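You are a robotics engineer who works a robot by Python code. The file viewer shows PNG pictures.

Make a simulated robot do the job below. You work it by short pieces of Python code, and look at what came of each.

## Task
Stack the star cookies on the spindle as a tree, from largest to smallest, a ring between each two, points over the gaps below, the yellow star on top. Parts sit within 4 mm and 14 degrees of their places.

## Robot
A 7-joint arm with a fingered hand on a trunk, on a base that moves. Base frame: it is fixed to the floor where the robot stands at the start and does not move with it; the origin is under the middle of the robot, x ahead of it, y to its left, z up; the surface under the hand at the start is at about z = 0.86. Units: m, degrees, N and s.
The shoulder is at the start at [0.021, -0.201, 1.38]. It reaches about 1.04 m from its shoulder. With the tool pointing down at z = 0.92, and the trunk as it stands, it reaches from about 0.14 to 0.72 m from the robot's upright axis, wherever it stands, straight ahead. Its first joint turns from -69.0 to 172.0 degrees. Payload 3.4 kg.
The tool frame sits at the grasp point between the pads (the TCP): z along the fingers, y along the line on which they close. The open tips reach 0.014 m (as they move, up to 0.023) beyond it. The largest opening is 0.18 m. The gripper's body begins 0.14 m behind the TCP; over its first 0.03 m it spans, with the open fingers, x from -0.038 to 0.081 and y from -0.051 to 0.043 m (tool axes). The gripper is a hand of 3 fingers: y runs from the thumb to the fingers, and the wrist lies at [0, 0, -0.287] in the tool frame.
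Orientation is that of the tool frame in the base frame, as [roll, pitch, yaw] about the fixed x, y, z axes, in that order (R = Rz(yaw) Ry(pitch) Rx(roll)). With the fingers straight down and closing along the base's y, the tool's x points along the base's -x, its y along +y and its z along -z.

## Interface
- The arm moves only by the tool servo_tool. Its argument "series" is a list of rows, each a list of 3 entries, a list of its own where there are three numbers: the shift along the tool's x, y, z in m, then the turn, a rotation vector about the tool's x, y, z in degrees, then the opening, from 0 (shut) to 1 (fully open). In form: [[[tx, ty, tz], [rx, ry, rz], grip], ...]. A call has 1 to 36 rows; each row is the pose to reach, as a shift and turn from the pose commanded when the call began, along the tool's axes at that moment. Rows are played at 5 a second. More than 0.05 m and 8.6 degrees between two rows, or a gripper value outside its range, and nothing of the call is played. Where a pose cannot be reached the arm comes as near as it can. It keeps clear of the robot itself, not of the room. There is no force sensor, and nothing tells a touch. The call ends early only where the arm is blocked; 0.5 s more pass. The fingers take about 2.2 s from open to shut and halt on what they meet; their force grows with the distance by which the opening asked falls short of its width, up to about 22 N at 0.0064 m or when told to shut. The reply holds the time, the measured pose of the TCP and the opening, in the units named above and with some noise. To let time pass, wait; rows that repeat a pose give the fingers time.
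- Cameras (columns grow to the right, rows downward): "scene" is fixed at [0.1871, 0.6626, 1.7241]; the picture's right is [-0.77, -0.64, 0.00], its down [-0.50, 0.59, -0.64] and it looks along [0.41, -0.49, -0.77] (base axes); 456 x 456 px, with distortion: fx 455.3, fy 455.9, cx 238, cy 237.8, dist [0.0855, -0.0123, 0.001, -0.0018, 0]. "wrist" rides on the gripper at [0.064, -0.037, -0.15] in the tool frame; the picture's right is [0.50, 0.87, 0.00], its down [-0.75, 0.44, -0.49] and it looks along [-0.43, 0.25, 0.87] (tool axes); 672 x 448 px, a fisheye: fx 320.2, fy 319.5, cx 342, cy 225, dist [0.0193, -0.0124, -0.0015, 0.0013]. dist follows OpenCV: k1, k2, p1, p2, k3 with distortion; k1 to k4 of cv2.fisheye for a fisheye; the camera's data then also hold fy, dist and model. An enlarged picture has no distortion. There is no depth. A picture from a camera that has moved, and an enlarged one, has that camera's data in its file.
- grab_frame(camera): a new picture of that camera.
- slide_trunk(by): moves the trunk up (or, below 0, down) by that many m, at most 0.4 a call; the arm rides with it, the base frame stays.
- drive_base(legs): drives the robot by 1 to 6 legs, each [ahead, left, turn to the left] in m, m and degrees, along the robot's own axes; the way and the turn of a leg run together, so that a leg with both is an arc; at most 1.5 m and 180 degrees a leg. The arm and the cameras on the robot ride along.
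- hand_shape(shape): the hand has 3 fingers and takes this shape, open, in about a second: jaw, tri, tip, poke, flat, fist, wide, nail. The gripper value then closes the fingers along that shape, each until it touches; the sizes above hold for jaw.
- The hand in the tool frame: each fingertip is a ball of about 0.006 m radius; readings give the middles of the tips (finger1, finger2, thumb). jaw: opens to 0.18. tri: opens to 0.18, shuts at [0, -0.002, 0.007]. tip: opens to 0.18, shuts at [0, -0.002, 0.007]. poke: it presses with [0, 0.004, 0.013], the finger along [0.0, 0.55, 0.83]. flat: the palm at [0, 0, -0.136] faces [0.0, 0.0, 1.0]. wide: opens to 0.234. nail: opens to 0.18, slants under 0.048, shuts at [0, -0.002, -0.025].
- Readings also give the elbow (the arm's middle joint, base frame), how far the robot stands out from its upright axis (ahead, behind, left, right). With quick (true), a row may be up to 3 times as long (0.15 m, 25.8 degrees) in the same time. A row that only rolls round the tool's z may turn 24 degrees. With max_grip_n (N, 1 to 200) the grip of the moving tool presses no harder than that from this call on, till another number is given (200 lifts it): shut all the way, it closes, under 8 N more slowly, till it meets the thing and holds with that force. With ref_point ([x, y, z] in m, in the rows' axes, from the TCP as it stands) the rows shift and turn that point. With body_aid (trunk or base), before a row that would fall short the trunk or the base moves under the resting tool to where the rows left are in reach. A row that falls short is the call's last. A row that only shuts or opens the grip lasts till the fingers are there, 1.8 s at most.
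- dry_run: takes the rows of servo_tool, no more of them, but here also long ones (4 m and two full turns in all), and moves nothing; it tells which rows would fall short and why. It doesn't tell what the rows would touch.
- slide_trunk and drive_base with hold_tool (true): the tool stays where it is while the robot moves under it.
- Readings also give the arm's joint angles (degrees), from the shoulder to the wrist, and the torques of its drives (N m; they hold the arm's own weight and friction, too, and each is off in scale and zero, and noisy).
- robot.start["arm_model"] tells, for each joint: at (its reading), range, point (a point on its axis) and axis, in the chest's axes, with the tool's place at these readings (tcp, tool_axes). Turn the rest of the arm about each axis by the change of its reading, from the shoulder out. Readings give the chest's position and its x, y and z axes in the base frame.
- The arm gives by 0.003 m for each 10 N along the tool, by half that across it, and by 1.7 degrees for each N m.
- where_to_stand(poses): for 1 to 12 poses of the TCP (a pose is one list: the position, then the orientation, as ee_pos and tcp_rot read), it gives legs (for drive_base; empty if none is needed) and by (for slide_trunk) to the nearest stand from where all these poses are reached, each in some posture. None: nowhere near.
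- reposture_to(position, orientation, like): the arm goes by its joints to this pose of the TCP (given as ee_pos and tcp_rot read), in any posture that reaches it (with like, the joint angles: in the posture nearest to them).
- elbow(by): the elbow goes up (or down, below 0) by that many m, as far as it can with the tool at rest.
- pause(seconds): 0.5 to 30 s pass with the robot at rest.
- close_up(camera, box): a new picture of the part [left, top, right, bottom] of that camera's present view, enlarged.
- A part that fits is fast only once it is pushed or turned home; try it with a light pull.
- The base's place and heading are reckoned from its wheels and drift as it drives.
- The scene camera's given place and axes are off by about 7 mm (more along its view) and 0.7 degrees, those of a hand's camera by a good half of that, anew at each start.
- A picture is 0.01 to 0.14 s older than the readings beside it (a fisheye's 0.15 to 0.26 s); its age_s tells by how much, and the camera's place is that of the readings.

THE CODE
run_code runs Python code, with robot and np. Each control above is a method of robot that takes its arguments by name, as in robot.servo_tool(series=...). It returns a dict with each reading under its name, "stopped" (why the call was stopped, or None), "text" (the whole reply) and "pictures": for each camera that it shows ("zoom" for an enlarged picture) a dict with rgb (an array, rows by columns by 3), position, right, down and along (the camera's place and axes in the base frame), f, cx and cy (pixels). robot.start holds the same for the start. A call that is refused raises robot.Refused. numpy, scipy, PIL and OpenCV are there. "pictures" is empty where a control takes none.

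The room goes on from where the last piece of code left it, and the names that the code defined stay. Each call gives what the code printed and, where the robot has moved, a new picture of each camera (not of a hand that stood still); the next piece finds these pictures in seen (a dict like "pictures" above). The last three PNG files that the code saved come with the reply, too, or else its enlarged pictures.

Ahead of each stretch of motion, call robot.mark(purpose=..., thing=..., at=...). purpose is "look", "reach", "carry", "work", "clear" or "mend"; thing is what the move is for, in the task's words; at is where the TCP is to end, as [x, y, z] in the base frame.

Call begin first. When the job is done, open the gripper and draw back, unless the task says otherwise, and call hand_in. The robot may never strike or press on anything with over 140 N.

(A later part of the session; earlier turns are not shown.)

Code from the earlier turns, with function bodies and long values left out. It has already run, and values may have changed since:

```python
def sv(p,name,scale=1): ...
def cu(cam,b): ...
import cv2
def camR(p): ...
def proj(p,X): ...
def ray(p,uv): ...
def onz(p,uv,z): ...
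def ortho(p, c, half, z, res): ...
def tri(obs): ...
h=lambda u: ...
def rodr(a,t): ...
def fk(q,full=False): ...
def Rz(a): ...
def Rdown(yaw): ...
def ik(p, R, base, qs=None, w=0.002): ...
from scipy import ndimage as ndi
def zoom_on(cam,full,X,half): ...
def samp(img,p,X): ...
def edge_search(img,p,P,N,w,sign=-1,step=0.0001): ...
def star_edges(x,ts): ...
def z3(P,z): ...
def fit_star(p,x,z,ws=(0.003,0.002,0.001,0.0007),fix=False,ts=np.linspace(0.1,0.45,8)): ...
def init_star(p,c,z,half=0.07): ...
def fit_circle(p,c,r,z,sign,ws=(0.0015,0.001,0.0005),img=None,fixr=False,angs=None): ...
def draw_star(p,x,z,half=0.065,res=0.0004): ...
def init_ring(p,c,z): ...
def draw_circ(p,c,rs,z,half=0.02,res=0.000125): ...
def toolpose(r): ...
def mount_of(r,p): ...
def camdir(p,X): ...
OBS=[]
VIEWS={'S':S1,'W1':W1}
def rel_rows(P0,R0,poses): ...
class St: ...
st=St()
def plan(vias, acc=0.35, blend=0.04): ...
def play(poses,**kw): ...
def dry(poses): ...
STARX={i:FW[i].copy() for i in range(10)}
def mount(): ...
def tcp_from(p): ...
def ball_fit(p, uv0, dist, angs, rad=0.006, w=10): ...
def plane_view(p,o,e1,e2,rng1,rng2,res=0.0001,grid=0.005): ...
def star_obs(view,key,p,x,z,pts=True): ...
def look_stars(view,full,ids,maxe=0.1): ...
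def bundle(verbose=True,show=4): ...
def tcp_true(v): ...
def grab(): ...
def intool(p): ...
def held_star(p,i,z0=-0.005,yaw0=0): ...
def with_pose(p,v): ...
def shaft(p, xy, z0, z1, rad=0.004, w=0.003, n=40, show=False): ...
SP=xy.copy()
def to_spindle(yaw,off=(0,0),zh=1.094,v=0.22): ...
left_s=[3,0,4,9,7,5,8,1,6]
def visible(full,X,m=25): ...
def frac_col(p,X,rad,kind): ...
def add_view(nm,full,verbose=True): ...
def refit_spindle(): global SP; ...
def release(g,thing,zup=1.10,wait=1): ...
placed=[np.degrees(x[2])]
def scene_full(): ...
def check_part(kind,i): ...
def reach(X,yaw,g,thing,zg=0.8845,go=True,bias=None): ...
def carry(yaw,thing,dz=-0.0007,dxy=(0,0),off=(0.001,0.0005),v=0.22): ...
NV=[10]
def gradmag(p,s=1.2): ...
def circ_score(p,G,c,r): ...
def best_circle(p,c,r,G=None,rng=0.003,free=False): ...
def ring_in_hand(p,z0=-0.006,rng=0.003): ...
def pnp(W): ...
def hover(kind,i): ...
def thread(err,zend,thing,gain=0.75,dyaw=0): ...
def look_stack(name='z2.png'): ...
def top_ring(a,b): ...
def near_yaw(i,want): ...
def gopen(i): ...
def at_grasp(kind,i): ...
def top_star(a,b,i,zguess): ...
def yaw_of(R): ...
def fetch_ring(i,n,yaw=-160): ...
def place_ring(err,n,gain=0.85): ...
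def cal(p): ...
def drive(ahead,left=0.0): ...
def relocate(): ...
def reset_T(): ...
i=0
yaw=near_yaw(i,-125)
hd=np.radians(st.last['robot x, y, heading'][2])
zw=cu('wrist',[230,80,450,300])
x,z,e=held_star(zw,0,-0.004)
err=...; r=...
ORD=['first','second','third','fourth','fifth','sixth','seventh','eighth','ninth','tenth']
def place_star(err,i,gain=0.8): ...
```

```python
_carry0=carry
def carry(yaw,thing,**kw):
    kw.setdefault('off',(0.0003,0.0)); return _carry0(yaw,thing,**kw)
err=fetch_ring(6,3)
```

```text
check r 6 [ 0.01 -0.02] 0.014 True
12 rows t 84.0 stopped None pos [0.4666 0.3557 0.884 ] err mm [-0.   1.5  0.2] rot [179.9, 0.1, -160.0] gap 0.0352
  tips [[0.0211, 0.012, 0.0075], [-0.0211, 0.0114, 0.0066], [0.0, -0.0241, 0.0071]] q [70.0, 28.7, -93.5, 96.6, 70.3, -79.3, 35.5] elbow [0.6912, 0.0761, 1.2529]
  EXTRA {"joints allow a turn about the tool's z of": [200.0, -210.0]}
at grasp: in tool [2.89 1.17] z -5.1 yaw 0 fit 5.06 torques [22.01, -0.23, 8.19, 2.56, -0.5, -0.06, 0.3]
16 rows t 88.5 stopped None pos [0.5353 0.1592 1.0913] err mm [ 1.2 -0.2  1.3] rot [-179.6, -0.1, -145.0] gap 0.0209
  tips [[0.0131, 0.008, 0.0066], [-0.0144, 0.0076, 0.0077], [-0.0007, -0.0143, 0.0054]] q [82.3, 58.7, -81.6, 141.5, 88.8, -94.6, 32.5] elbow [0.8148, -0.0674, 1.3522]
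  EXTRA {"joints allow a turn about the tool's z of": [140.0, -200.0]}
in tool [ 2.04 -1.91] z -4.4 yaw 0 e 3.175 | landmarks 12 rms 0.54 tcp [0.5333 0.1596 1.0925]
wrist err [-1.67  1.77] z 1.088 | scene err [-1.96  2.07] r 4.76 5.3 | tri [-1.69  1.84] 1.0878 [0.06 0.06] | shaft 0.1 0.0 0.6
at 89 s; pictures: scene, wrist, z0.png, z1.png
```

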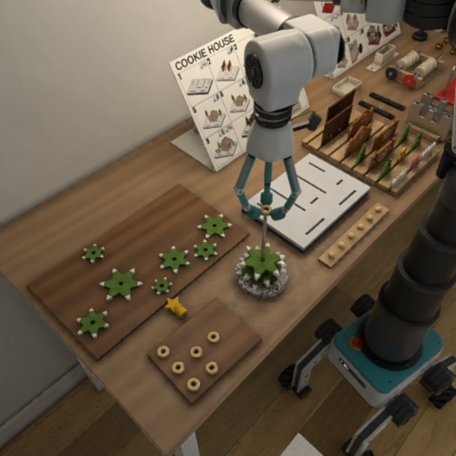

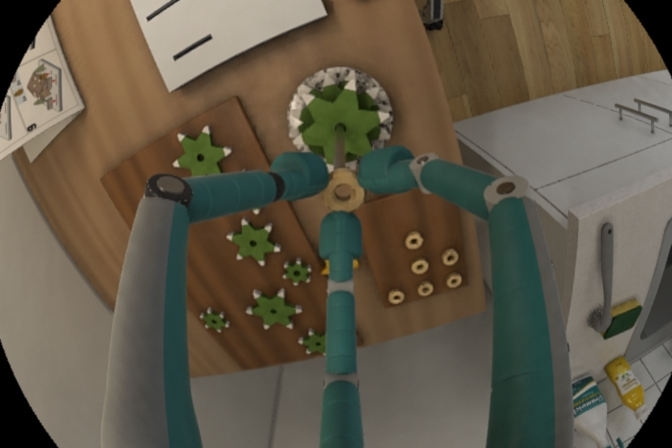

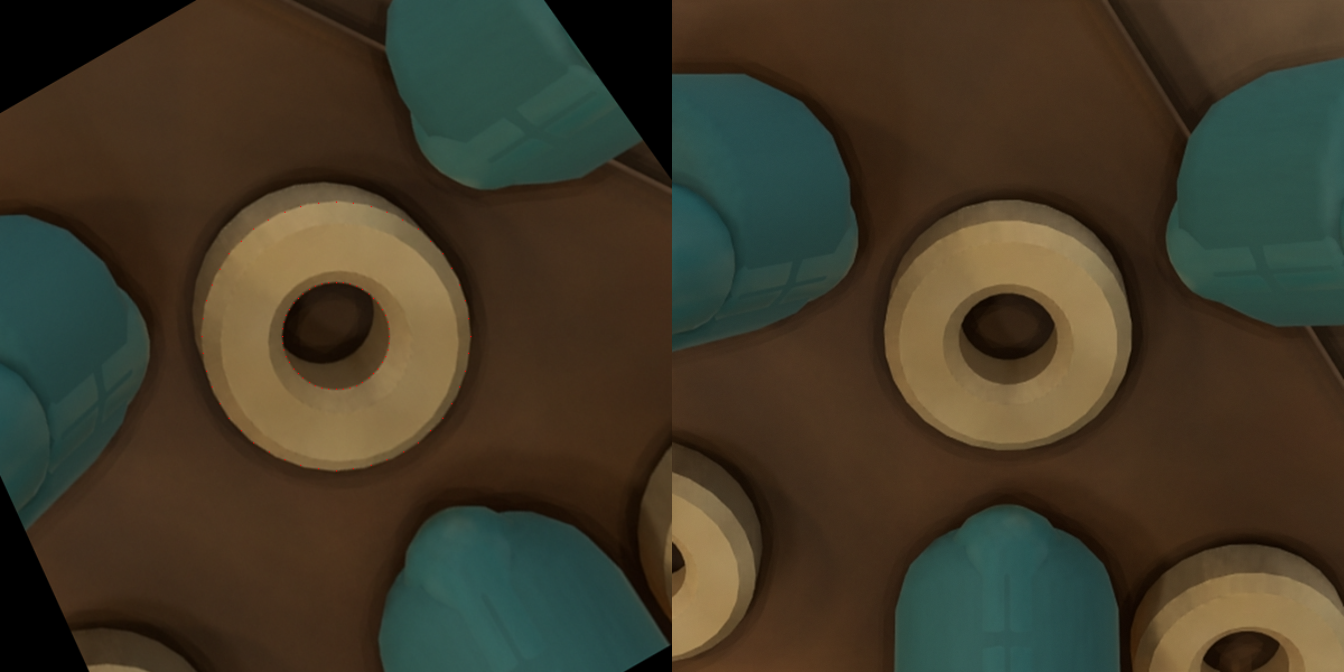

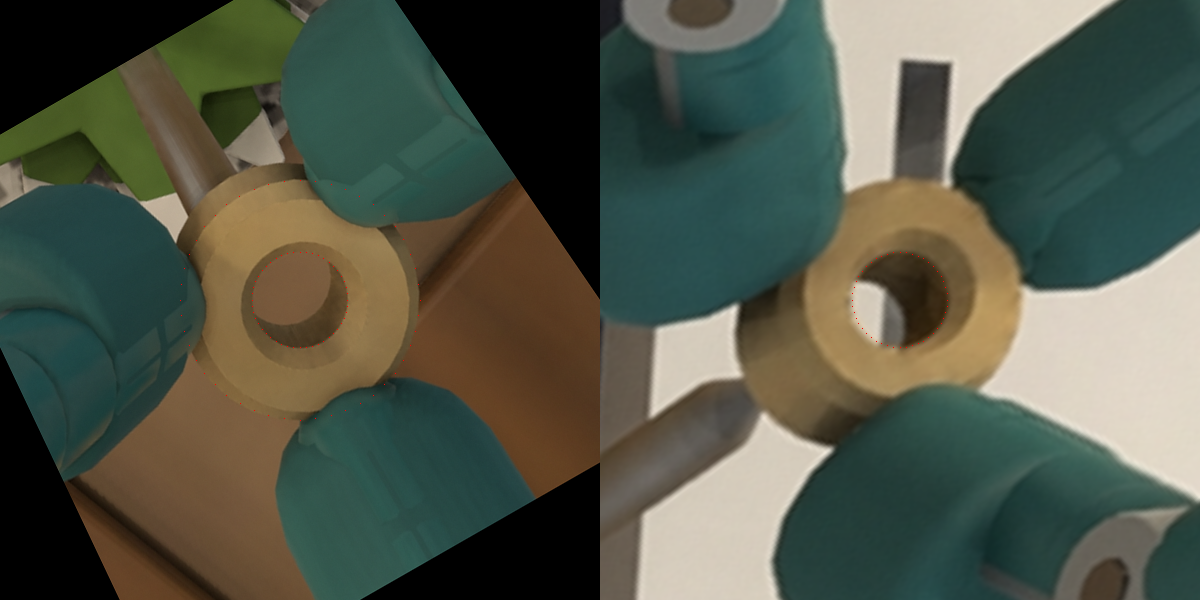

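```python
def place_ring(err,n,gain=0.85):
    zend=max(0.935,st.top+0.0135+max(0,-st.hv['z']-0.0055))
    r=thread(err,zend,'ring %d'%n,gain=gain); sv(cu('wrist',[270,120,410,260]),'z1.png')
    if r['stopped'] is None and abs(r['ee_pos'][2]-zend)<0.0045:
        r=release(0.19,'ring %d'%n,wait=2); a,b=look_stack(); return top_ring(a,b)
    print('NOT RELEASED')
X=place_ring(err,3)
```

```text
11 rows t 91.3 stopped None pos [0.5356 0.1577 0.9417] err mm [ 0.  -0.1  1.7] rot [-179.9, 0.0, -145.1] gap 0.0211
  tips [[0.0131, 0.008, 0.0066], [-0.0144, 0.0076, 0.0077], [-0.0007, -0.0143, 0.0054]] q [66.6, 57.7, -93.3, 135.9, 64.4, -83.5, 30.2] elbow [0.8106, -0.0803, 1.2875]
  EXTRA {"joints allow a turn about the tool's z of": [160.0, -210.0]}
  torques [14.17, 3.05, 6.73, 3.7, -0.51, -0.15, 0.32]
9 rows t 94.4 stopped None pos [0.5351 0.1585 1.1007] err mm [-0.5  0.7  0.7] rot [-180.0, 0.0, -145.1] gap 0.0349
  tips [[0.0207, 0.0121, 0.0071], [-0.0201, 0.0112, 0.0074], [-0.0007, -0.0234, 0.0066]] q [81.6, 59.2, -79.9, 142.0, 89.5, -95.4, 32.4] elbow [0.8207, -0.0711, 1.3597]
  EXTRA {"joints allow a turn about the tool's z of": [140.0, -200.0]}
ring wall top [ 0.52 -0.57] 0.9341 over star top 7.6 [0.04 0.04]
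at 94 s; pictures: scene, wrist, z1.png, z2.png
```

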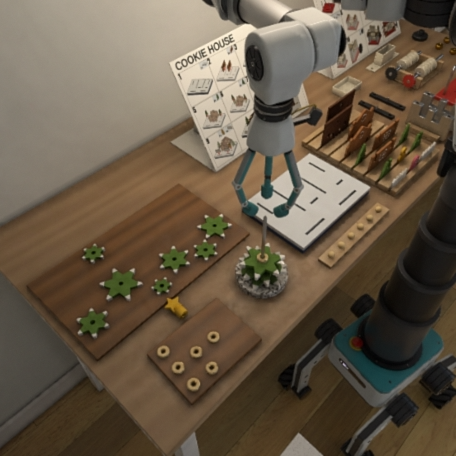

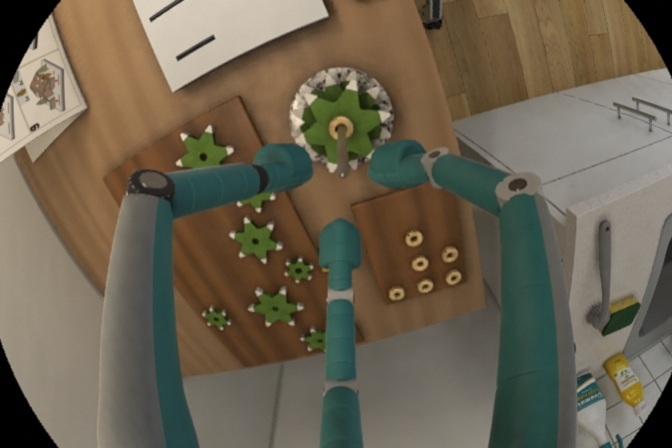

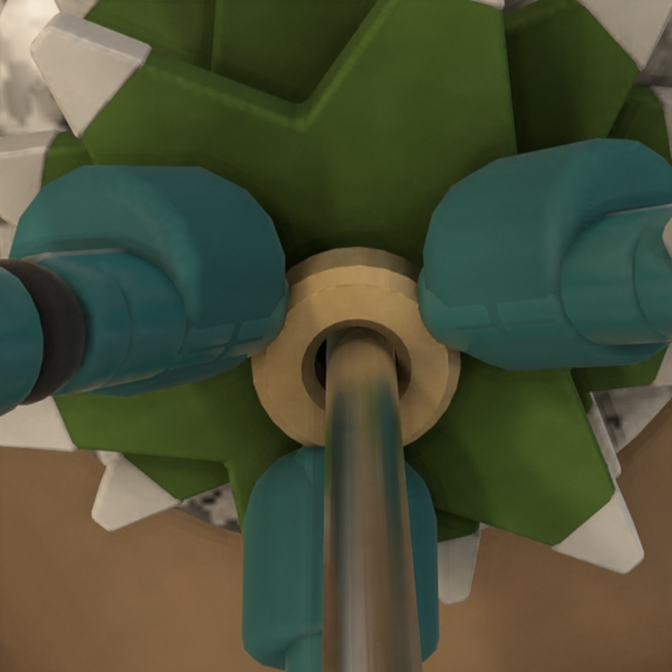

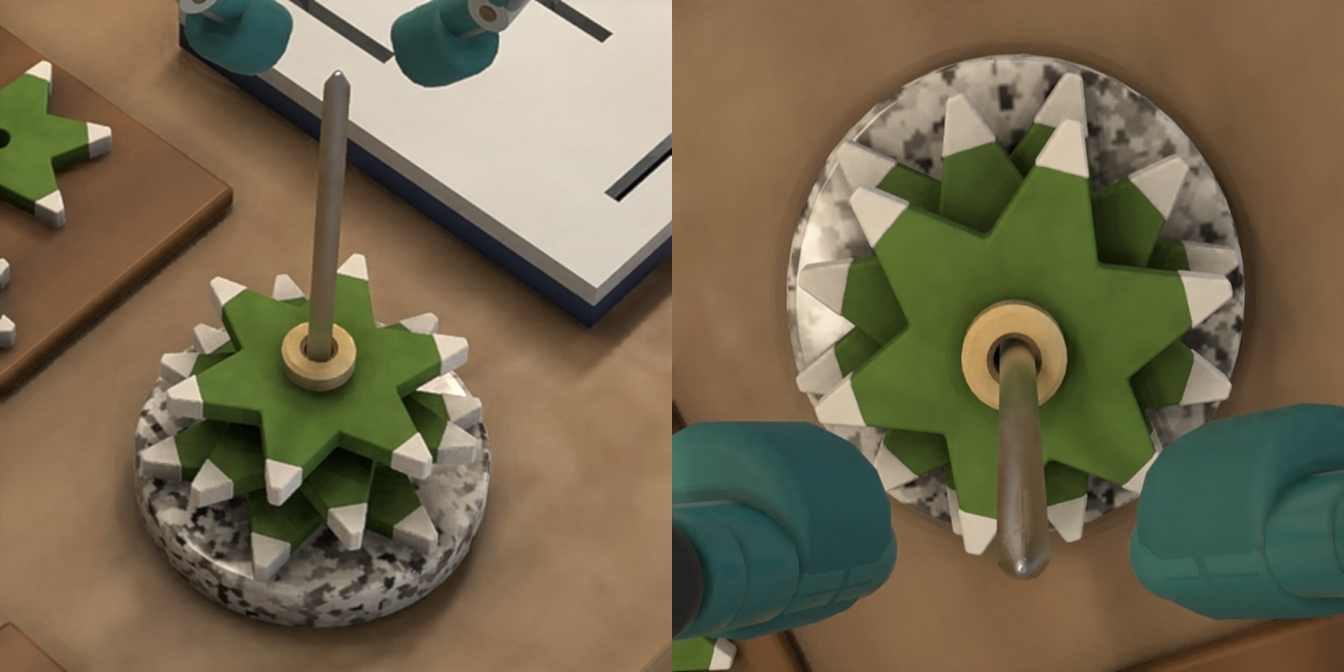

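```python
def clearance(i,yaw):
    # gap between the open pads and the other stars' outlines
    X=st.X[('s',i)][:2]; rin=gopen(i)*0.09; out=[]
    for da in (-30,-150,90):
        a=np.radians(yaw+da); u=np.array([np.cos(a),np.sin(a)]); m=1
        for j in left_s:
            if j==i: continue
            P,_=star_edges(np.r_[st.X[('s',j)][:2],STARX[j][2:]],np.linspace(0,0.88,8))
            for rr in (0.011,0.018): m=min(m,np.linalg.norm(P-(X+u*(rin+rr)),axis=1).min()-0.0115)
        out.append(round(m*1e3))
    return out
def fetch_star(i,yaw):
    n=len(placed); nm=ORD[n]+' star cookie'
    if not check_part('s',i): print('MOVED?'); sv(st.chk,'z1.png'); return None
    r=reach(st.X[('s',i)],yaw,gopen(i),nm,zg=0.8838)
    if not isinstance(r,dict): return None
    return finish_star(i)
def finish_star(i):
    n=len(placed); nm=ORD[n]+' star cookie'; r=st.last
    ag=at_grasp('s',i)
    ok=r['stopped'] is None and np.abs(ag['d']).max()<0.004 and -0.0075<ag['z']<-0.0015 and ag['e']<0.12 and abs(ag['yaw'])<3
    if not ok: print('CHECK',ag); return None
    left_s.remove(i); dz=float(np.clip(ag['z']+0.0038,-0.0025,0.0)); dz=dz if dz<-0.0004 else 0
    dxy=ag['d']*0.6 if np.abs(ag['d']).max()>0.0012 else np.zeros(2)
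    import shutil; shutil.copy('z1.png','z0.png')
    r=carry(placed[0]-30*(n%2),nm,dz=dz,dxy=dxy,off=(0.001,0.0)); return hover('s',i)
for i in left_s: print(i,[(round(near_yaw(i,w),1),clearance(i,near_yaw(i,w))) for w in (-115,-175)])
err=fetch_star(4,near_yaw(4,-145))
```

```text
4 [(np.float64(-140.2), [15, 26, 46]), (np.float64(-200.2), [16, 34, 22])]
9 [(np.float64(-135.8), [39, 13, 76]), (np.float64(-195.8), [-3, 53, 73])]
7 [(np.float64(-101.3), [-11, -4, 56]), (np.float64(-161.3), [30, 35, 14])]
5 [(np.float64(-93.4), [36, 85, 43]), (np.float64(-153.4), [70, 75, 4])]
8 [(np.float64(-104.5), [25, 6, 11]), (np.float64(-164.5), [45, -9, -2])]
1 [(np.float64(-105.9), [40, 57, 93]), (np.float64(-165.9), [21, 86, 75])]
6 [(np.float64(-125.6), [33, 24, 0]), (np.float64(-185.6), [52, -4, -3])]
check s 4 [-0.03  0.06] 0.046 True
14 rows t 97.7 stopped None pos [0.7575 0.3833 0.8845] err mm [1.9 1.6 0.7] rot [180.0, -0.1, -140.2] gap 0.0642
  tips [[0.033, 0.0192, 0.0065], [-0.0329, 0.0186, 0.0074], [0.0, -0.0379, 0.0072]] q [69.3, 39.9, -86.6, 69.1, 78.2, -75.1, -24.3] elbow [0.7479, 0.0271, 1.2723]
  EXTRA {"joints allow a turn about the tool's z of": [200.0, -140.0]}
at grasp: in tool [4.23 0.28] z -4.2 yaw 0.1 fit 0.04 torques [23.22, 2.1, 7.16, 1.27, -0.66, -0.01, 0.42]
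17 rows t 102.4 stopped None pos [0.5353 0.158  1.0915] err mm [ 0.2 -0.9  1.5] rot [-179.8, 0.2, -159.5] gap 0.0488
  tips [[0.0252, 0.0153, 0.0072], [-0.0259, 0.0147, 0.0067], [0.0001, -0.0303, 0.0063]] q [82.5, 59.1, -81.0, 141.8, 89.4, -95.1, 46.8] elbow [0.8186, -0.0683, 1.3512]
  EXTRA {"joints allow a turn about the tool's z of": [120.0, -210.0]}
in tool [1.84 0.65] z -4.2 yaw -0.2 e 0.039 | landmarks 4 rms 0.86 tcp [0.5352 0.1588 1.0934]
wrist err [ 1.51 -0.66] z 1.0893 | scene err [1.11 0.31] r 5.32 4.9 | tri [ 1.69 -0.4 ] 1.0884 [0.05 0.05] | shaft 0.1 0.0 0.76
at 102 s; pictures: scene, wrist, z0.png, z1.png
```

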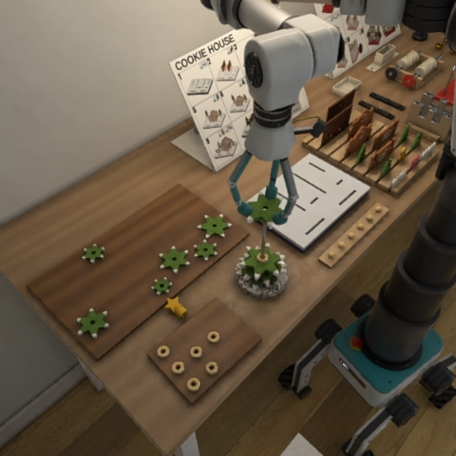

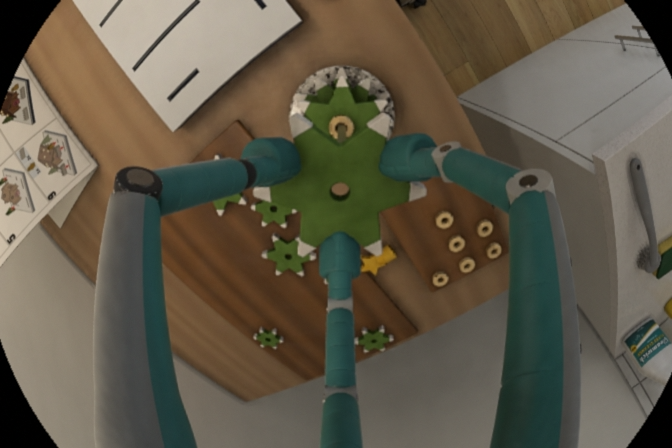

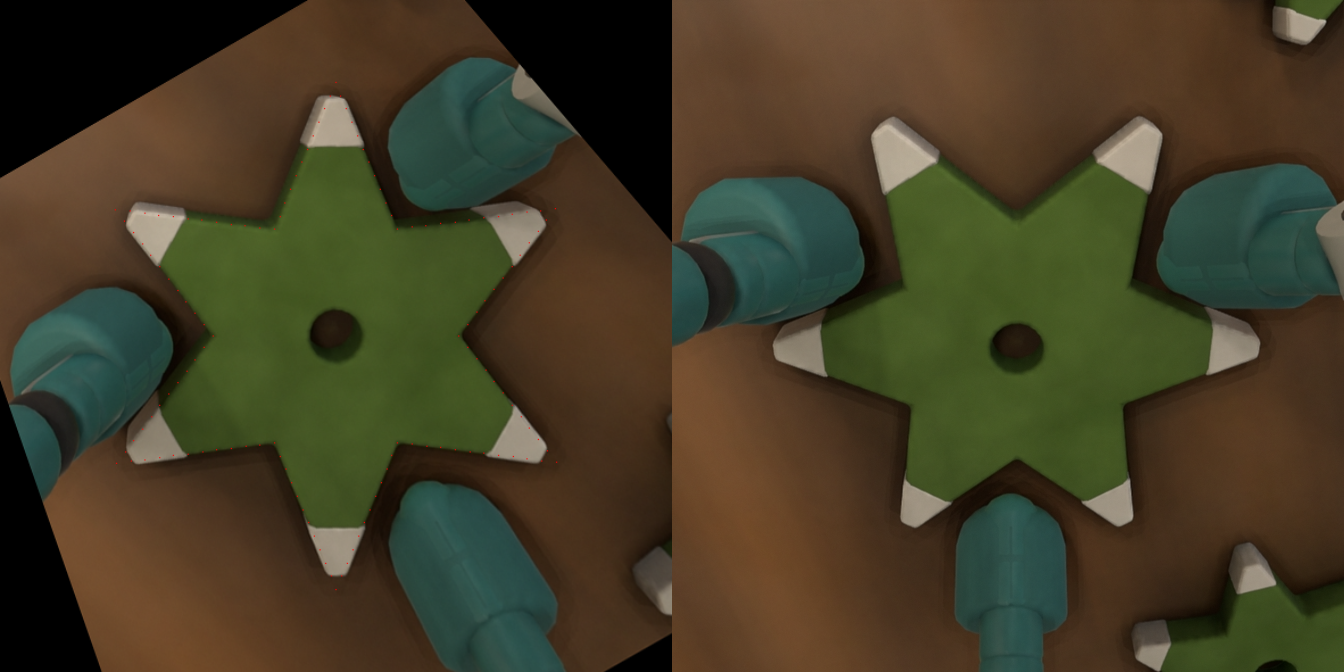

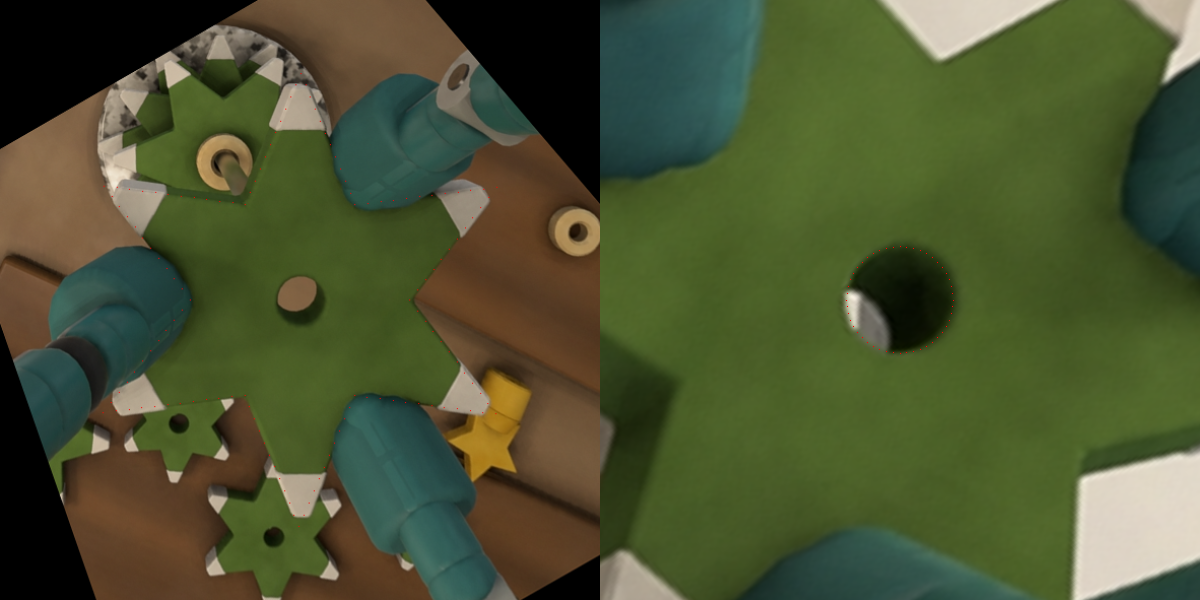

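```python
def frac_col(p,X,rad,kind):
    a=np.linspace(0,2*np.pi,24,endpoint=False); P=X+rad*np.c_[np.cos(a),np.sin(a),0*a]; uv=proj(p,P)
    R,G,B=[ndi.map_coordinates(p['rgb'][...,c].astype(float),[uv[:,1],uv[:,0]],order=1) for c in range(3)]
    if kind=='s': return np.mean((G>1.1*R)&(G>1.6*B))
    return np.mean((R>G)&(G>1.2*B)&(G>0.68*R)&(G>50))
place_star(err,4); print(np.round(placed,1),st.top)
add_view('tmp',grab()); del VIEWS['tmp']; OBS[:]=[o for o in OBS if o[0]!='tmp']
```

```text
10 rows t 105.0 stopped None pos [0.5338 0.1596 0.9504] err mm [0.1 0.4 2.7] rot [179.9, -0.1, -159.4] gap 0.0486
  tips [[0.0246, 0.0145, 0.0072], [-0.0264, 0.0143, 0.0068], [-0.0001, -0.0299, 0.0072]] q [68.1, 57.6, -92.5, 136.9, 66.2, -84.5, 45.2] elbow [0.8077, -0.0745, 1.2873]
  EXTRA {"joints allow a turn about the tool's z of": [130.0, -220.0]}
  torques [14.49, 2.79, 6.58, 4.07, -0.4, 0.25, 0.4]
9 rows t 108.1 stopped None pos [0.5348 0.1602 1.1001] err mm [1.1 1.  0.1] rot [179.9, -0.1, -159.4] gap 0.0643
  tips [[0.033, 0.0192, 0.0068], [-0.0329, 0.0184, 0.007], [-0.0001, -0.0387, 0.0083]] q [84.8, 59.1, -80.2, 141.8, 92.1, -95.4, 47.1] elbow [0.8155, -0.0658, 1.3537]
  EXTRA {"joints allow a turn about the tool's z of": [120.0, -210.0]}
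star top [-0.71 -0.79] 0.9445 pitch 18.0 yaw w/s [-159.5 -159.6] Rv [24.01 23.84 23.83] 0.05 0.09 [0.11 0.11]
[-129.4 -159.5 -128.3 -159.5] 0.9445137049241493
tmp [('s', 7, [0.9, 1.0]), ('s', 5, [1.0, 2.0]), ('s', 8, [0.7, 0.7]), ('s', 1, [2.2, 1.7]), ('r', 0, [0.0, 1.7]), ('r', 1, [-0.1, 1.6]), ('r', 2, [-0.3, 1.7]), ('r', 3, [-0.2, 1.4]), ('r', 4, [-0.5, 1.6]), ('r', 5, [-0.2, 1.3])]
at 108 s; pictures: scene, wrist, z2.png, z3.png
```

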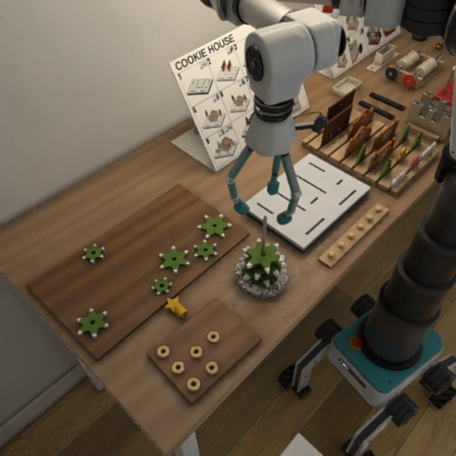

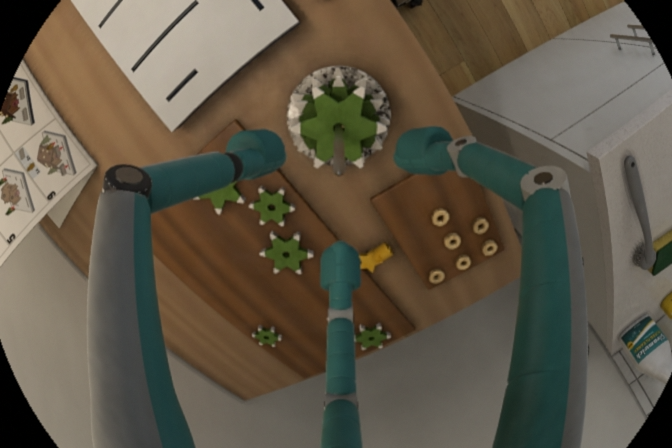

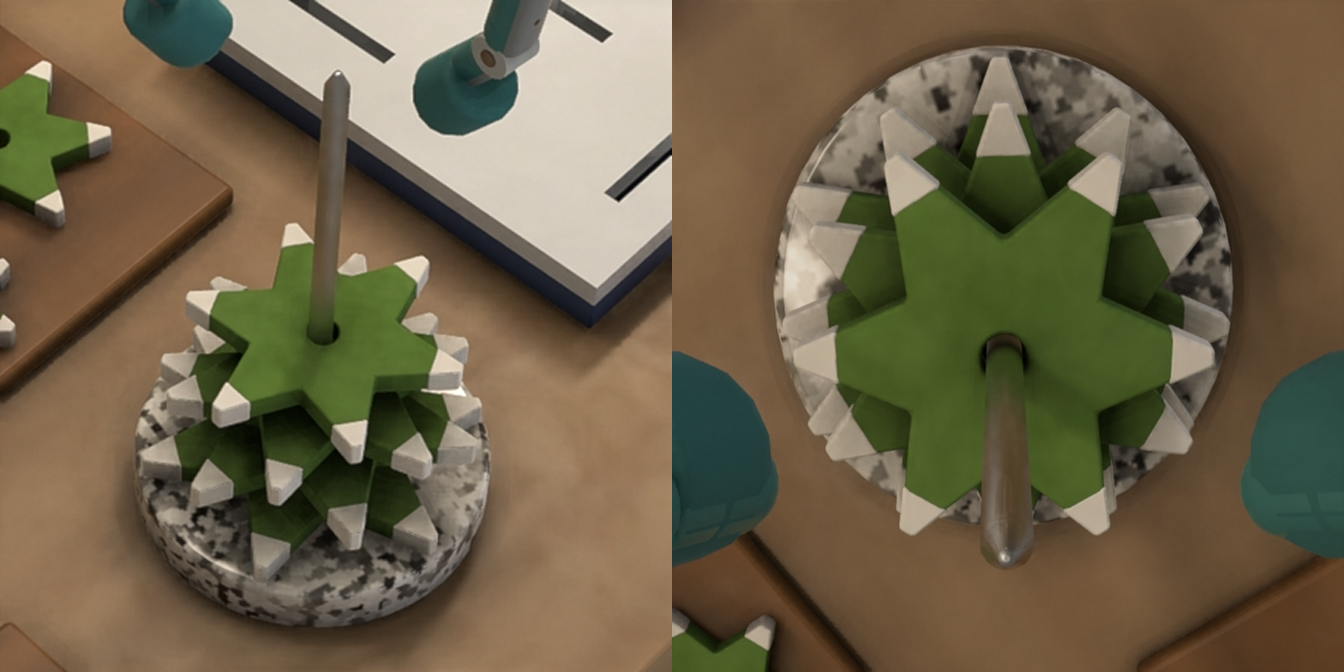

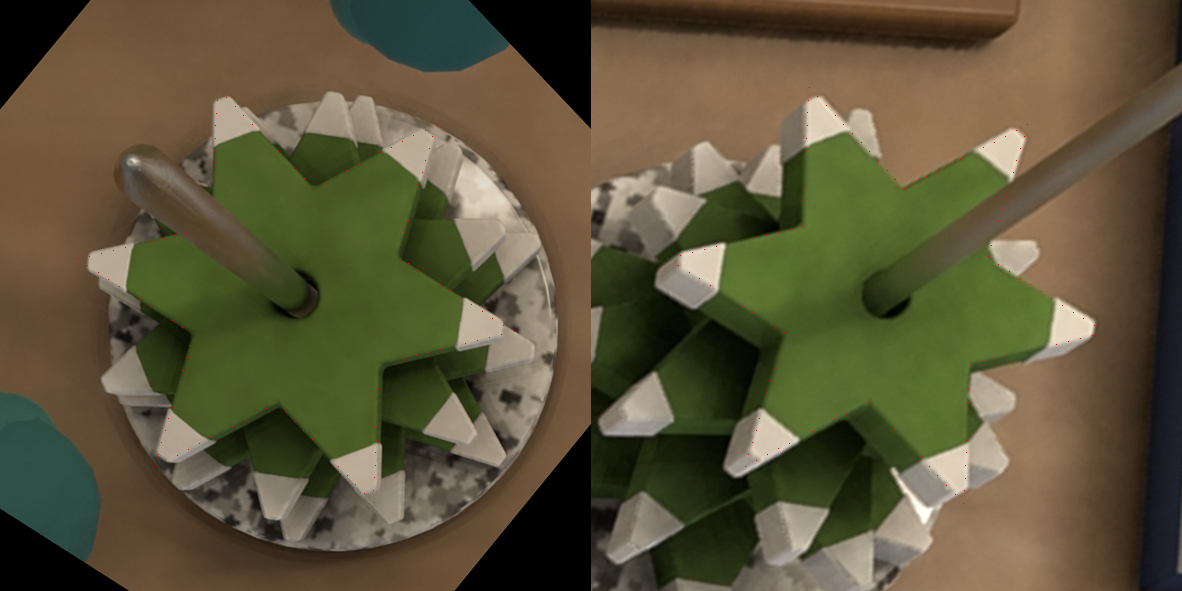

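```python
def good(err): return err is not None and np.linalg.norm(err)<0.005 and st.hv['res']<0.0007 and np.linalg.norm(st.hv['Hw']-st.hv['Ht'])<0.0025 and -0.0085<st.hv['z']<-0.001
import shutil
err=fetch_ring(5,4)
if good(err):
    shutil.copy('z1.png','zh.png'); X=place_ring(err,4)
```

```text
check r 5 [0.08 0.03] 0.013 True
12 rows t 111.0 stopped None pos [0.5138 0.349  0.8843] err mm [ 1.4 -0.1  0.5] rot [179.8, 0.2, -159.9] gap 0.035
  tips [[0.0198, 0.0115, 0.0065], [-0.0205, 0.0118, 0.0072], [0.0, -0.0242, 0.0088]] q [69.6, 33.7, -91.9, 97.7, 70.6, -79.5, 31.2] elbow [0.7181, 0.0546, 1.2524]
  EXTRA {"joints allow a turn about the tool's z of": [200.0, -200.0]}
at grasp: in tool [3.53 0.1 ] z -7.7 yaw 0 fit 5.087 torques [21.91, 0.19, 8.23, 2.44, -0.74, 0.09, 0.4]
16 rows t 115.2 stopped None pos [0.5338 0.1588 1.0917] err mm [-0.3 -0.6  1.7] rot [179.9, -0.3, -145.0] gap 0.0217
  tips [[0.0148, 0.0083, 0.0064], [-0.013, 0.0072, 0.0056], [0.0, -0.0132, 0.0058]] q [84.8, 59.3, -81.0, 141.8, 91.6, -94.9, 32.4] elbow [0.8162, -0.0686, 1.3511]
  EXTRA {"joints allow a turn about the tool's z of": [140.0, -200.0]}
in tool [ 2.78 -1.64] z -4.0 yaw 0 e 3.402 | landmarks 10 rms 0.51 tcp [0.5339 0.1592 1.0923]
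wrist err [-1.5  0.7] z 1.0883 | scene err [-1.53  0.53] r 4.74 5.3 | tri [-1.55  0.62] 1.0885 [0.01 0.01] | shaft 0.1 -0.1 0.66
10 rows t 117.8 stopped None pos [0.5358 0.1593 0.959 ] err mm [0.4 0.5 1. ] rot [179.9, 0.2, -145.0] gap 0.0215
  tips [[0.0147, 0.0089, 0.0058], [-0.013, 0.0072, 0.0056], [0.0, -0.0132, 0.0058]] q [70.4, 58.3, -92.0, 137.9, 68.6, -85.5, 30.6] elbow [0.8127, -0.0743, 1.2876]
  EXTRA {"joints allow a turn about the tool's z of": [140.0, -200.0]}
  torques [14.77, 2.83, 6.96, 2.93, -0.99, 0.02, 0.39]
9 rows t 121.0 stopped None pos [0.5346 0.1588 1.1019] err mm [-0.8 -0.   1.9] rot [179.9, 0.2, -145.0] gap 0.0345
  tips [[0.0209, 0.0117, 0.0068], [-0.0203, 0.0119, 0.0073], [-0.0008, -0.0236, 0.0058]] q [86.3, 59.1, -80.4, 141.9, 93.4, -95.8, 32.8] elbow [0.8155, -0.0698, 1.3558]
  EXTRA {"joints allow a turn about the tool's z of": [140.0, -200.0]}
ring wall top [0.55 0.4 ] 0.952 over star top 7.5 [0.08 0.08]
at 121 s; pictures: scene, wrist, zh.png, z1.png, z2.png
```

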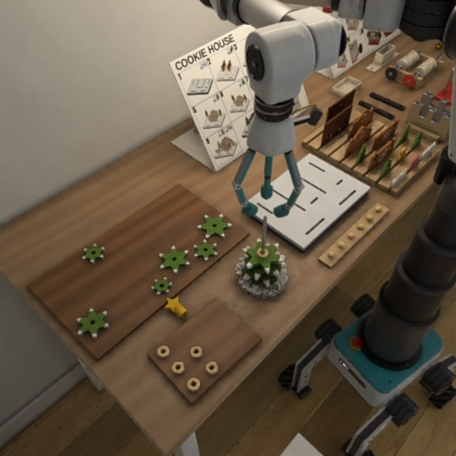

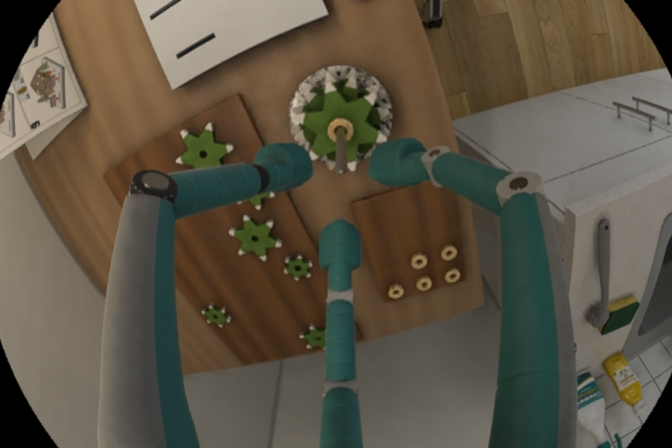

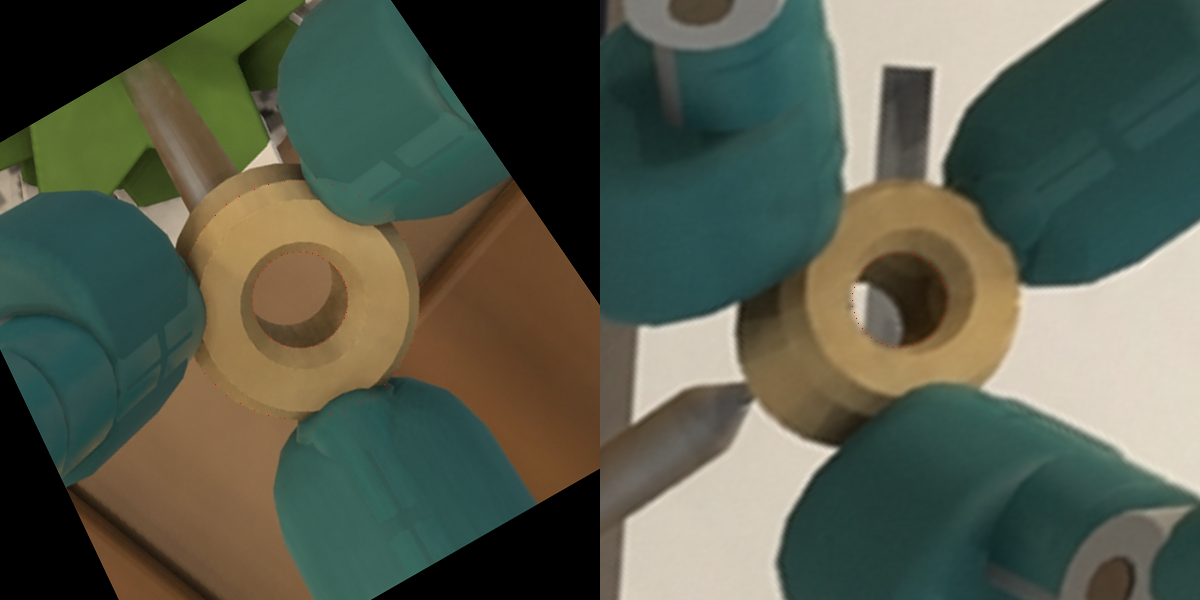

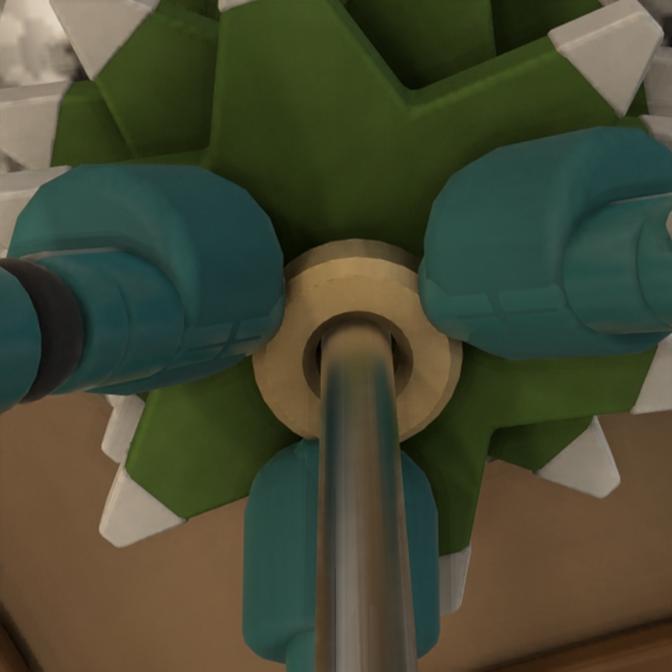

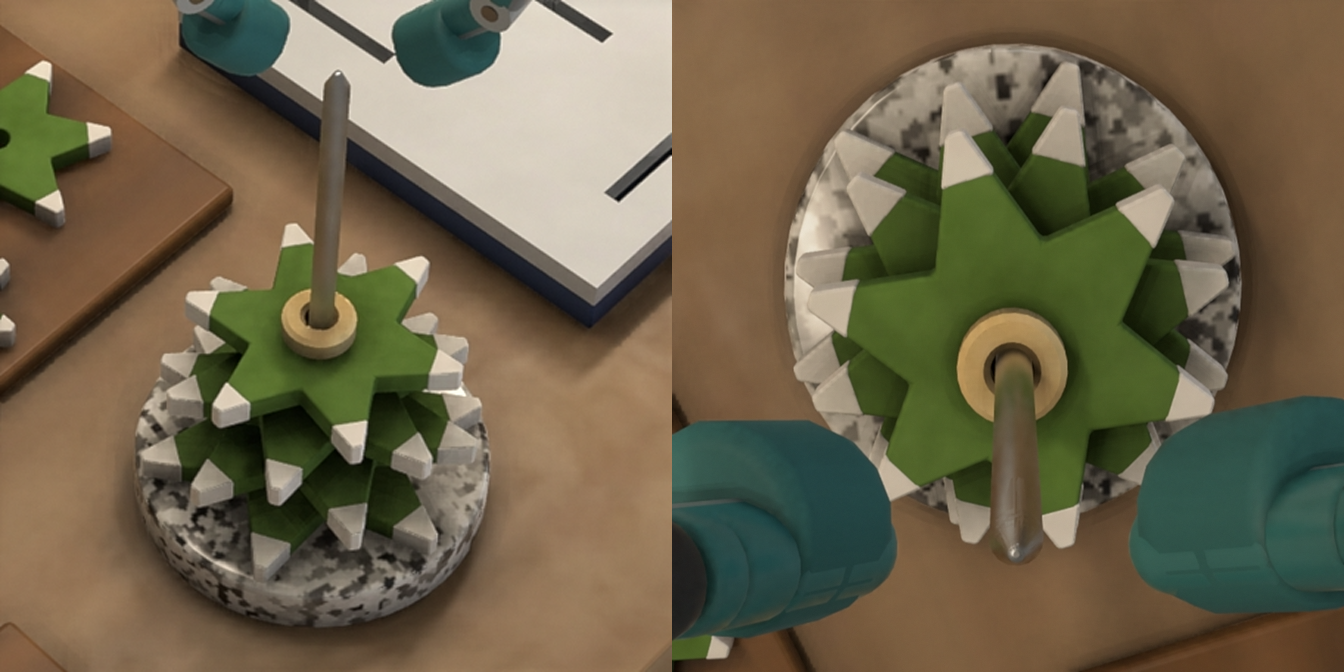

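```python
BIAS=np.array([0.0,0,0])
err=fetch_star(9,near_yaw(9,-135))
if good(err):
    shutil.copy('z1.png','zh.png'); place_star(err,9); print(np.round(placed,1),st.top)
```

```text
check s 9 [-0.03 -0.03] 0.064 True
12 rows t 123.9 stopped None pos [0.7092 0.1232 0.8848] err mm [1.2 0.3 1. ] rot [-180.0, 0.1, -136.0] gap 0.059
  tips [[0.0309, 0.0175, 0.0076], [-0.0313, 0.019, 0.0072], [0.0, -0.0359, 0.0062]] q [66.2, 76.5, -96.4, 126.6, 66.3, -70.3, -4.2] elbow [0.8365, -0.1933, 1.3096]
  EXTRA {"joints allow a turn about the tool's z of": [180.0, -170.0]}
at grasp: in tool [3.25 0.4 ] z -4.2 yaw 0.2 fit 0.03 torques [11.07, 5.61, 6.62, 2.5, -0.66, 0.07, 0.39]
14 rows t 127.7 stopped None pos [0.5354 0.1604 1.0915] err mm [0.9 0.6 1.5] rot [179.7, 0.0, -129.4] gap 0.0443
  tips [[0.0234, 0.0157, 0.0068], [-0.024, 0.015, 0.0062], [0.0001, -0.0277, 0.0063]] q [85.4, 59.2, -81.4, 141.7, 91.7, -94.7, 16.9] elbow [0.8166, -0.0691, 1.3511]
  EXTRA {"joints allow a turn about the tool's z of": [150.0, -180.0]}
in tool [ 0.23 -1.07] z -7.2 yaw 0.6 e 0.114 | landmarks 7 rms 0.8 tcp [0.5335 0.1602 1.0926]
wrist err [0.3  2.47] z 1.0854 | scene err [ 1.23 -0.93] r 5.33 5.2 | tri [-0.02  1.22] 1.0881 [0.16 0.16] | shaft -0.1 -0.35 0.85
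at 128 s; pictures: scene, wrist, z0.png, z1.png
```

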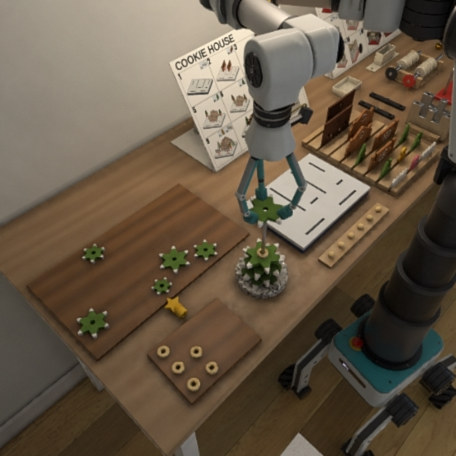

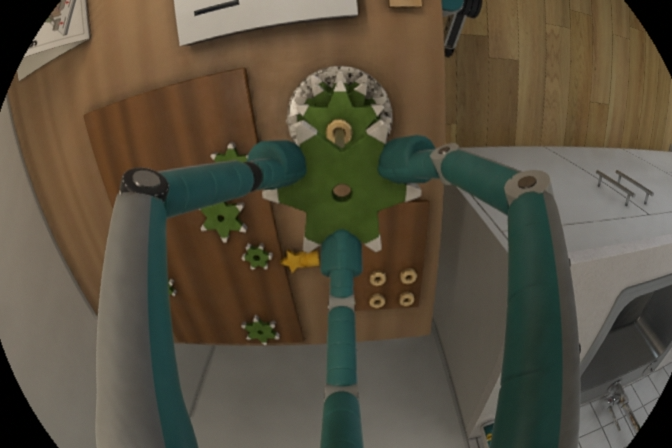

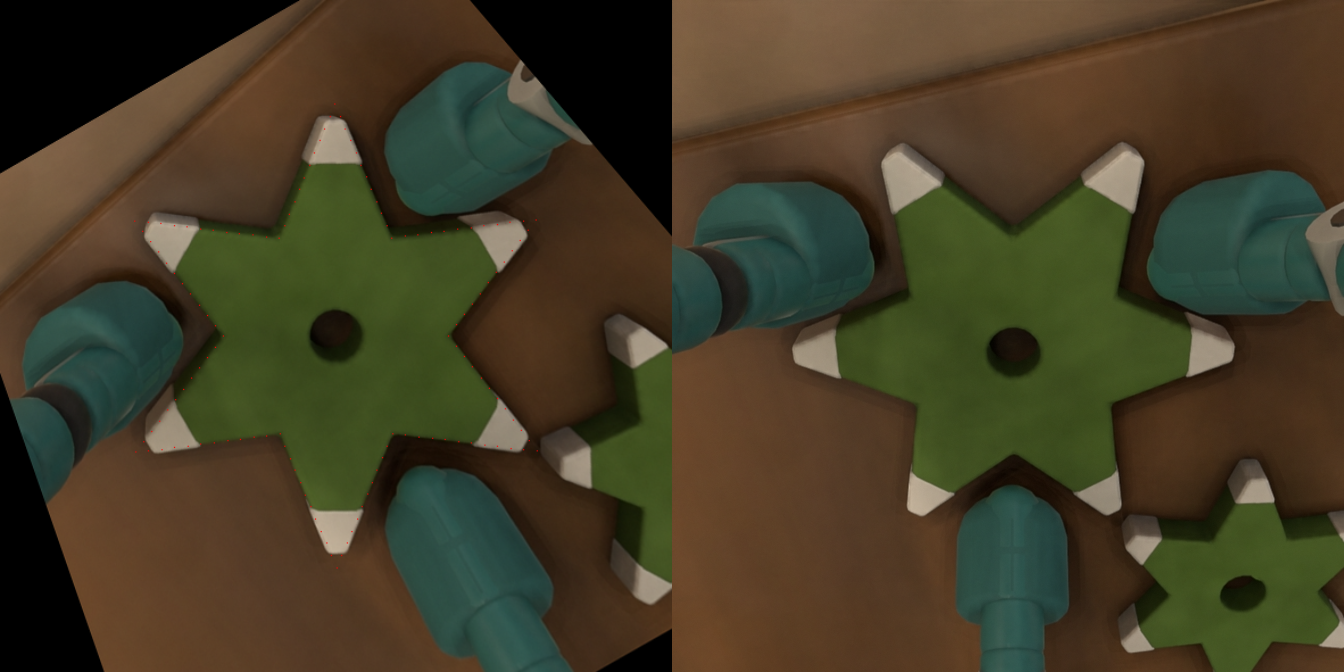

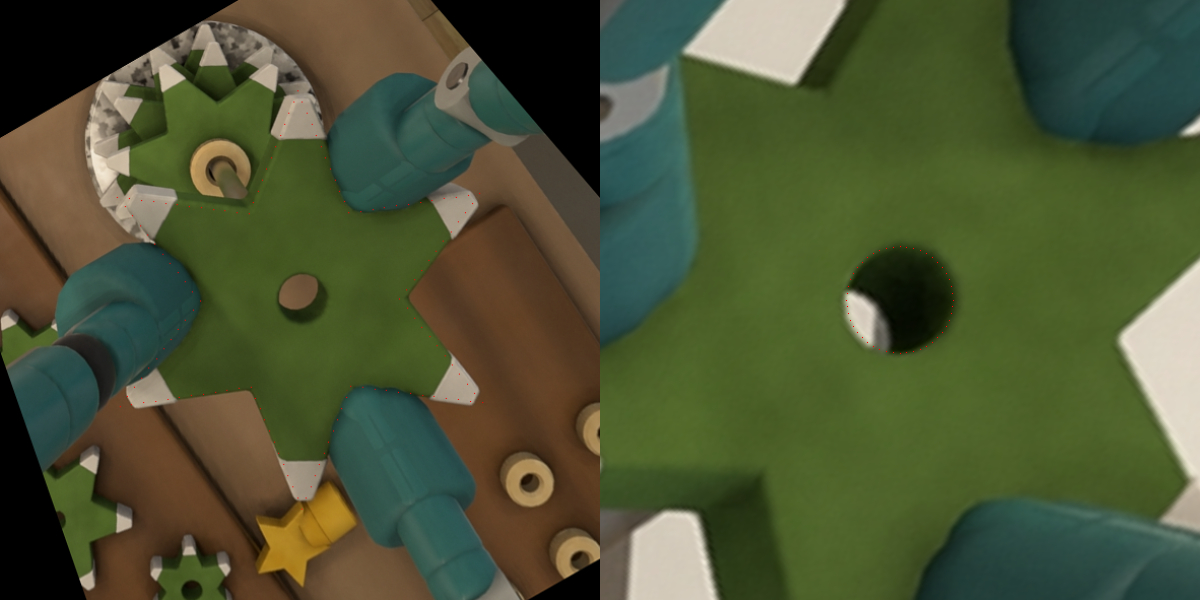

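```python
def hover(kind,i):
    W=grab(); zw=cu('wrist',[290,140,390,240])
    if kind=='r': c,z,e,im=ring_in_hand(zw)
    else:
        q=intool(zw); c,rr,e=best_circle(q,[0.002,0,-0.004],0.0052,rng=0.004,free=True); z=c[2]; c=c[:2]; im=draw_circ(intool(cu('wrist',[240,90,440,290])),c,[rr],z,half=0.055,res=0.00018); print('hole r',round(rr*1e3,2))
    dcam=camdir(intool(zw),np.r_[c,z]); dist=np.linalg.norm(np.r_[c,z]-intool(zw)['position'])
    nm,n,rms=pnp(W); o,R=st.cams[nm]
    pw2=with_pose(cu('wrist',[290,90,390,190]),nm); (sq,so,_),nn=shaft(pw2,SP,st.top+(0.012 if kind=='s' else 0.004),st.top+0.024 if kind=='s' else max(1.02,st.top+0.012))
    if sq>0.55 and abs(so)<0.002: o=o-np.r_[nn*so,0]; st.cams[nm]=(o,R)
    Hw=o+R@dcam*dist
    zs_=with_pose(cu('scene',[228,172,304,248]),'S')
    hc,rs,e2=best_circle(zs_,Hw,0.00478 if kind=='r' else 0.0052,rng=0.004,free=True)
    pw=with_pose(zw,nm); Ht,res=tri([(zs_,proj(zs_,hc)),(pw,proj(pw,Hw))])
    sh=shaft(zs_,SP,max(1.02,min(st.top+0.012,1.05)),max(1.045,min(st.top+0.02,1.058)))[0]; zt=Ht[2]-tcp_true(nm)[0][2]
    print('in tool',(c*1e3).round(2),'z',round(z*1e3,1),'z tri',round(zt*1e3,1),'e',round(e,2),'| landmarks',n,'rms',round(rms,2),'tcp',tcp_true(nm)[0].round(4))
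    print('wrist err',((Hw[:2]-SP)*1e3).round(2),'z',Hw[2].round(4),'| scene err',((hc[:2]-SP)*1e3).round(2),'r',round(rs*1e3,2),round(e2,1),'| tri',((Ht[:2]-SP)*1e3).round(2),Ht[2].round(4),np.round(np.array(res)*1e3,2),'| shaft',round(sh[1]*1e3,2),round(so*1e3,2),round(sq,2))
    a=cv2.resize(im,(600,600)); b=draw_circ(zs_,hc[:2],[rs],Hw[2],half=0.03,res=0.0001); sv(np.hstack([a,b]),'z1.png')
    st.hv=dict(Hw=Hw,Ht=Ht,z=z if kind=='r' else zt,yaw=0,res=max(res),dzc=Ht[2]-st.P[2]); return Ht[:2]-SP
err=hover('s',9)
if good(err):
    shutil.copy('z1.png','zh.png'); place_star(err,9); print(np.round(placed,1),st.top)
```

```text
hole r 5.14
in tool [ 1.72 -1.07] z -4.0 z tri -4.1 e 3.13 | landmarks 7 rms 0.8 tcp [0.5332 0.1602 1.0926]
wrist err [-0.89  1.31] z 1.0886 | scene err [-0.51  1.61] r 5.3 5.2 | tri [-0.66  1.47] 1.0885 [0.25 0.25] | shaft -0.15 -0.3 0.71
9 rows t 130.0 stopped None pos [0.5365 0.159  0.9672] err mm [1.5 0.4 1.6] rot [179.7, 0.0, -129.4] gap 0.0436
  tips [[0.0243, 0.0129, 0.0074], [-0.0242, 0.0142, 0.0068], [0.0001, -0.0277, 0.0063]] q [70.9, 58.6, -90.5, 138.7, 70.4, -86.4, 15.2] elbow [0.8122, -0.0762, 1.2904]
  EXTRA {"joints allow a turn about the tool's z of": [160.0, -190.0]}
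  torques [14.14, 2.77, 6.79, 3.69, -0.68, 0.01, 0.37]
8 rows t 133.0 stopped None pos [0.5345 0.1589 1.1015] err mm [-0.5  0.3  1.5] rot [-180.0, 0.0, -129.4] gap 0.0607
  tips [[0.032, 0.0183, 0.0065], [-0.0307, 0.0189, 0.007], [0.0004, -0.0359, 0.0077]] q [86.2, 59.0, -79.5, 141.7, 94.2, -96.3, 17.2] elbow [0.8168, -0.0688, 1.3528]
  EXTRA {"joints allow a turn about the tool's z of": [150.0, -180.0]}
star top [ 0.9  -0.78] 0.9621 pitch 17.5 yaw w/s [-129.4 -129.3] Rv [22.05 21.88 21.81] 0.06 0.05 [0.11 0.11]
[-129.4 -159.5 -128.3 -159.5 -129.4] 0.9622839280332597
at 133 s; pictures: scene, wrist, zh.png, z2.png, z3.png
```

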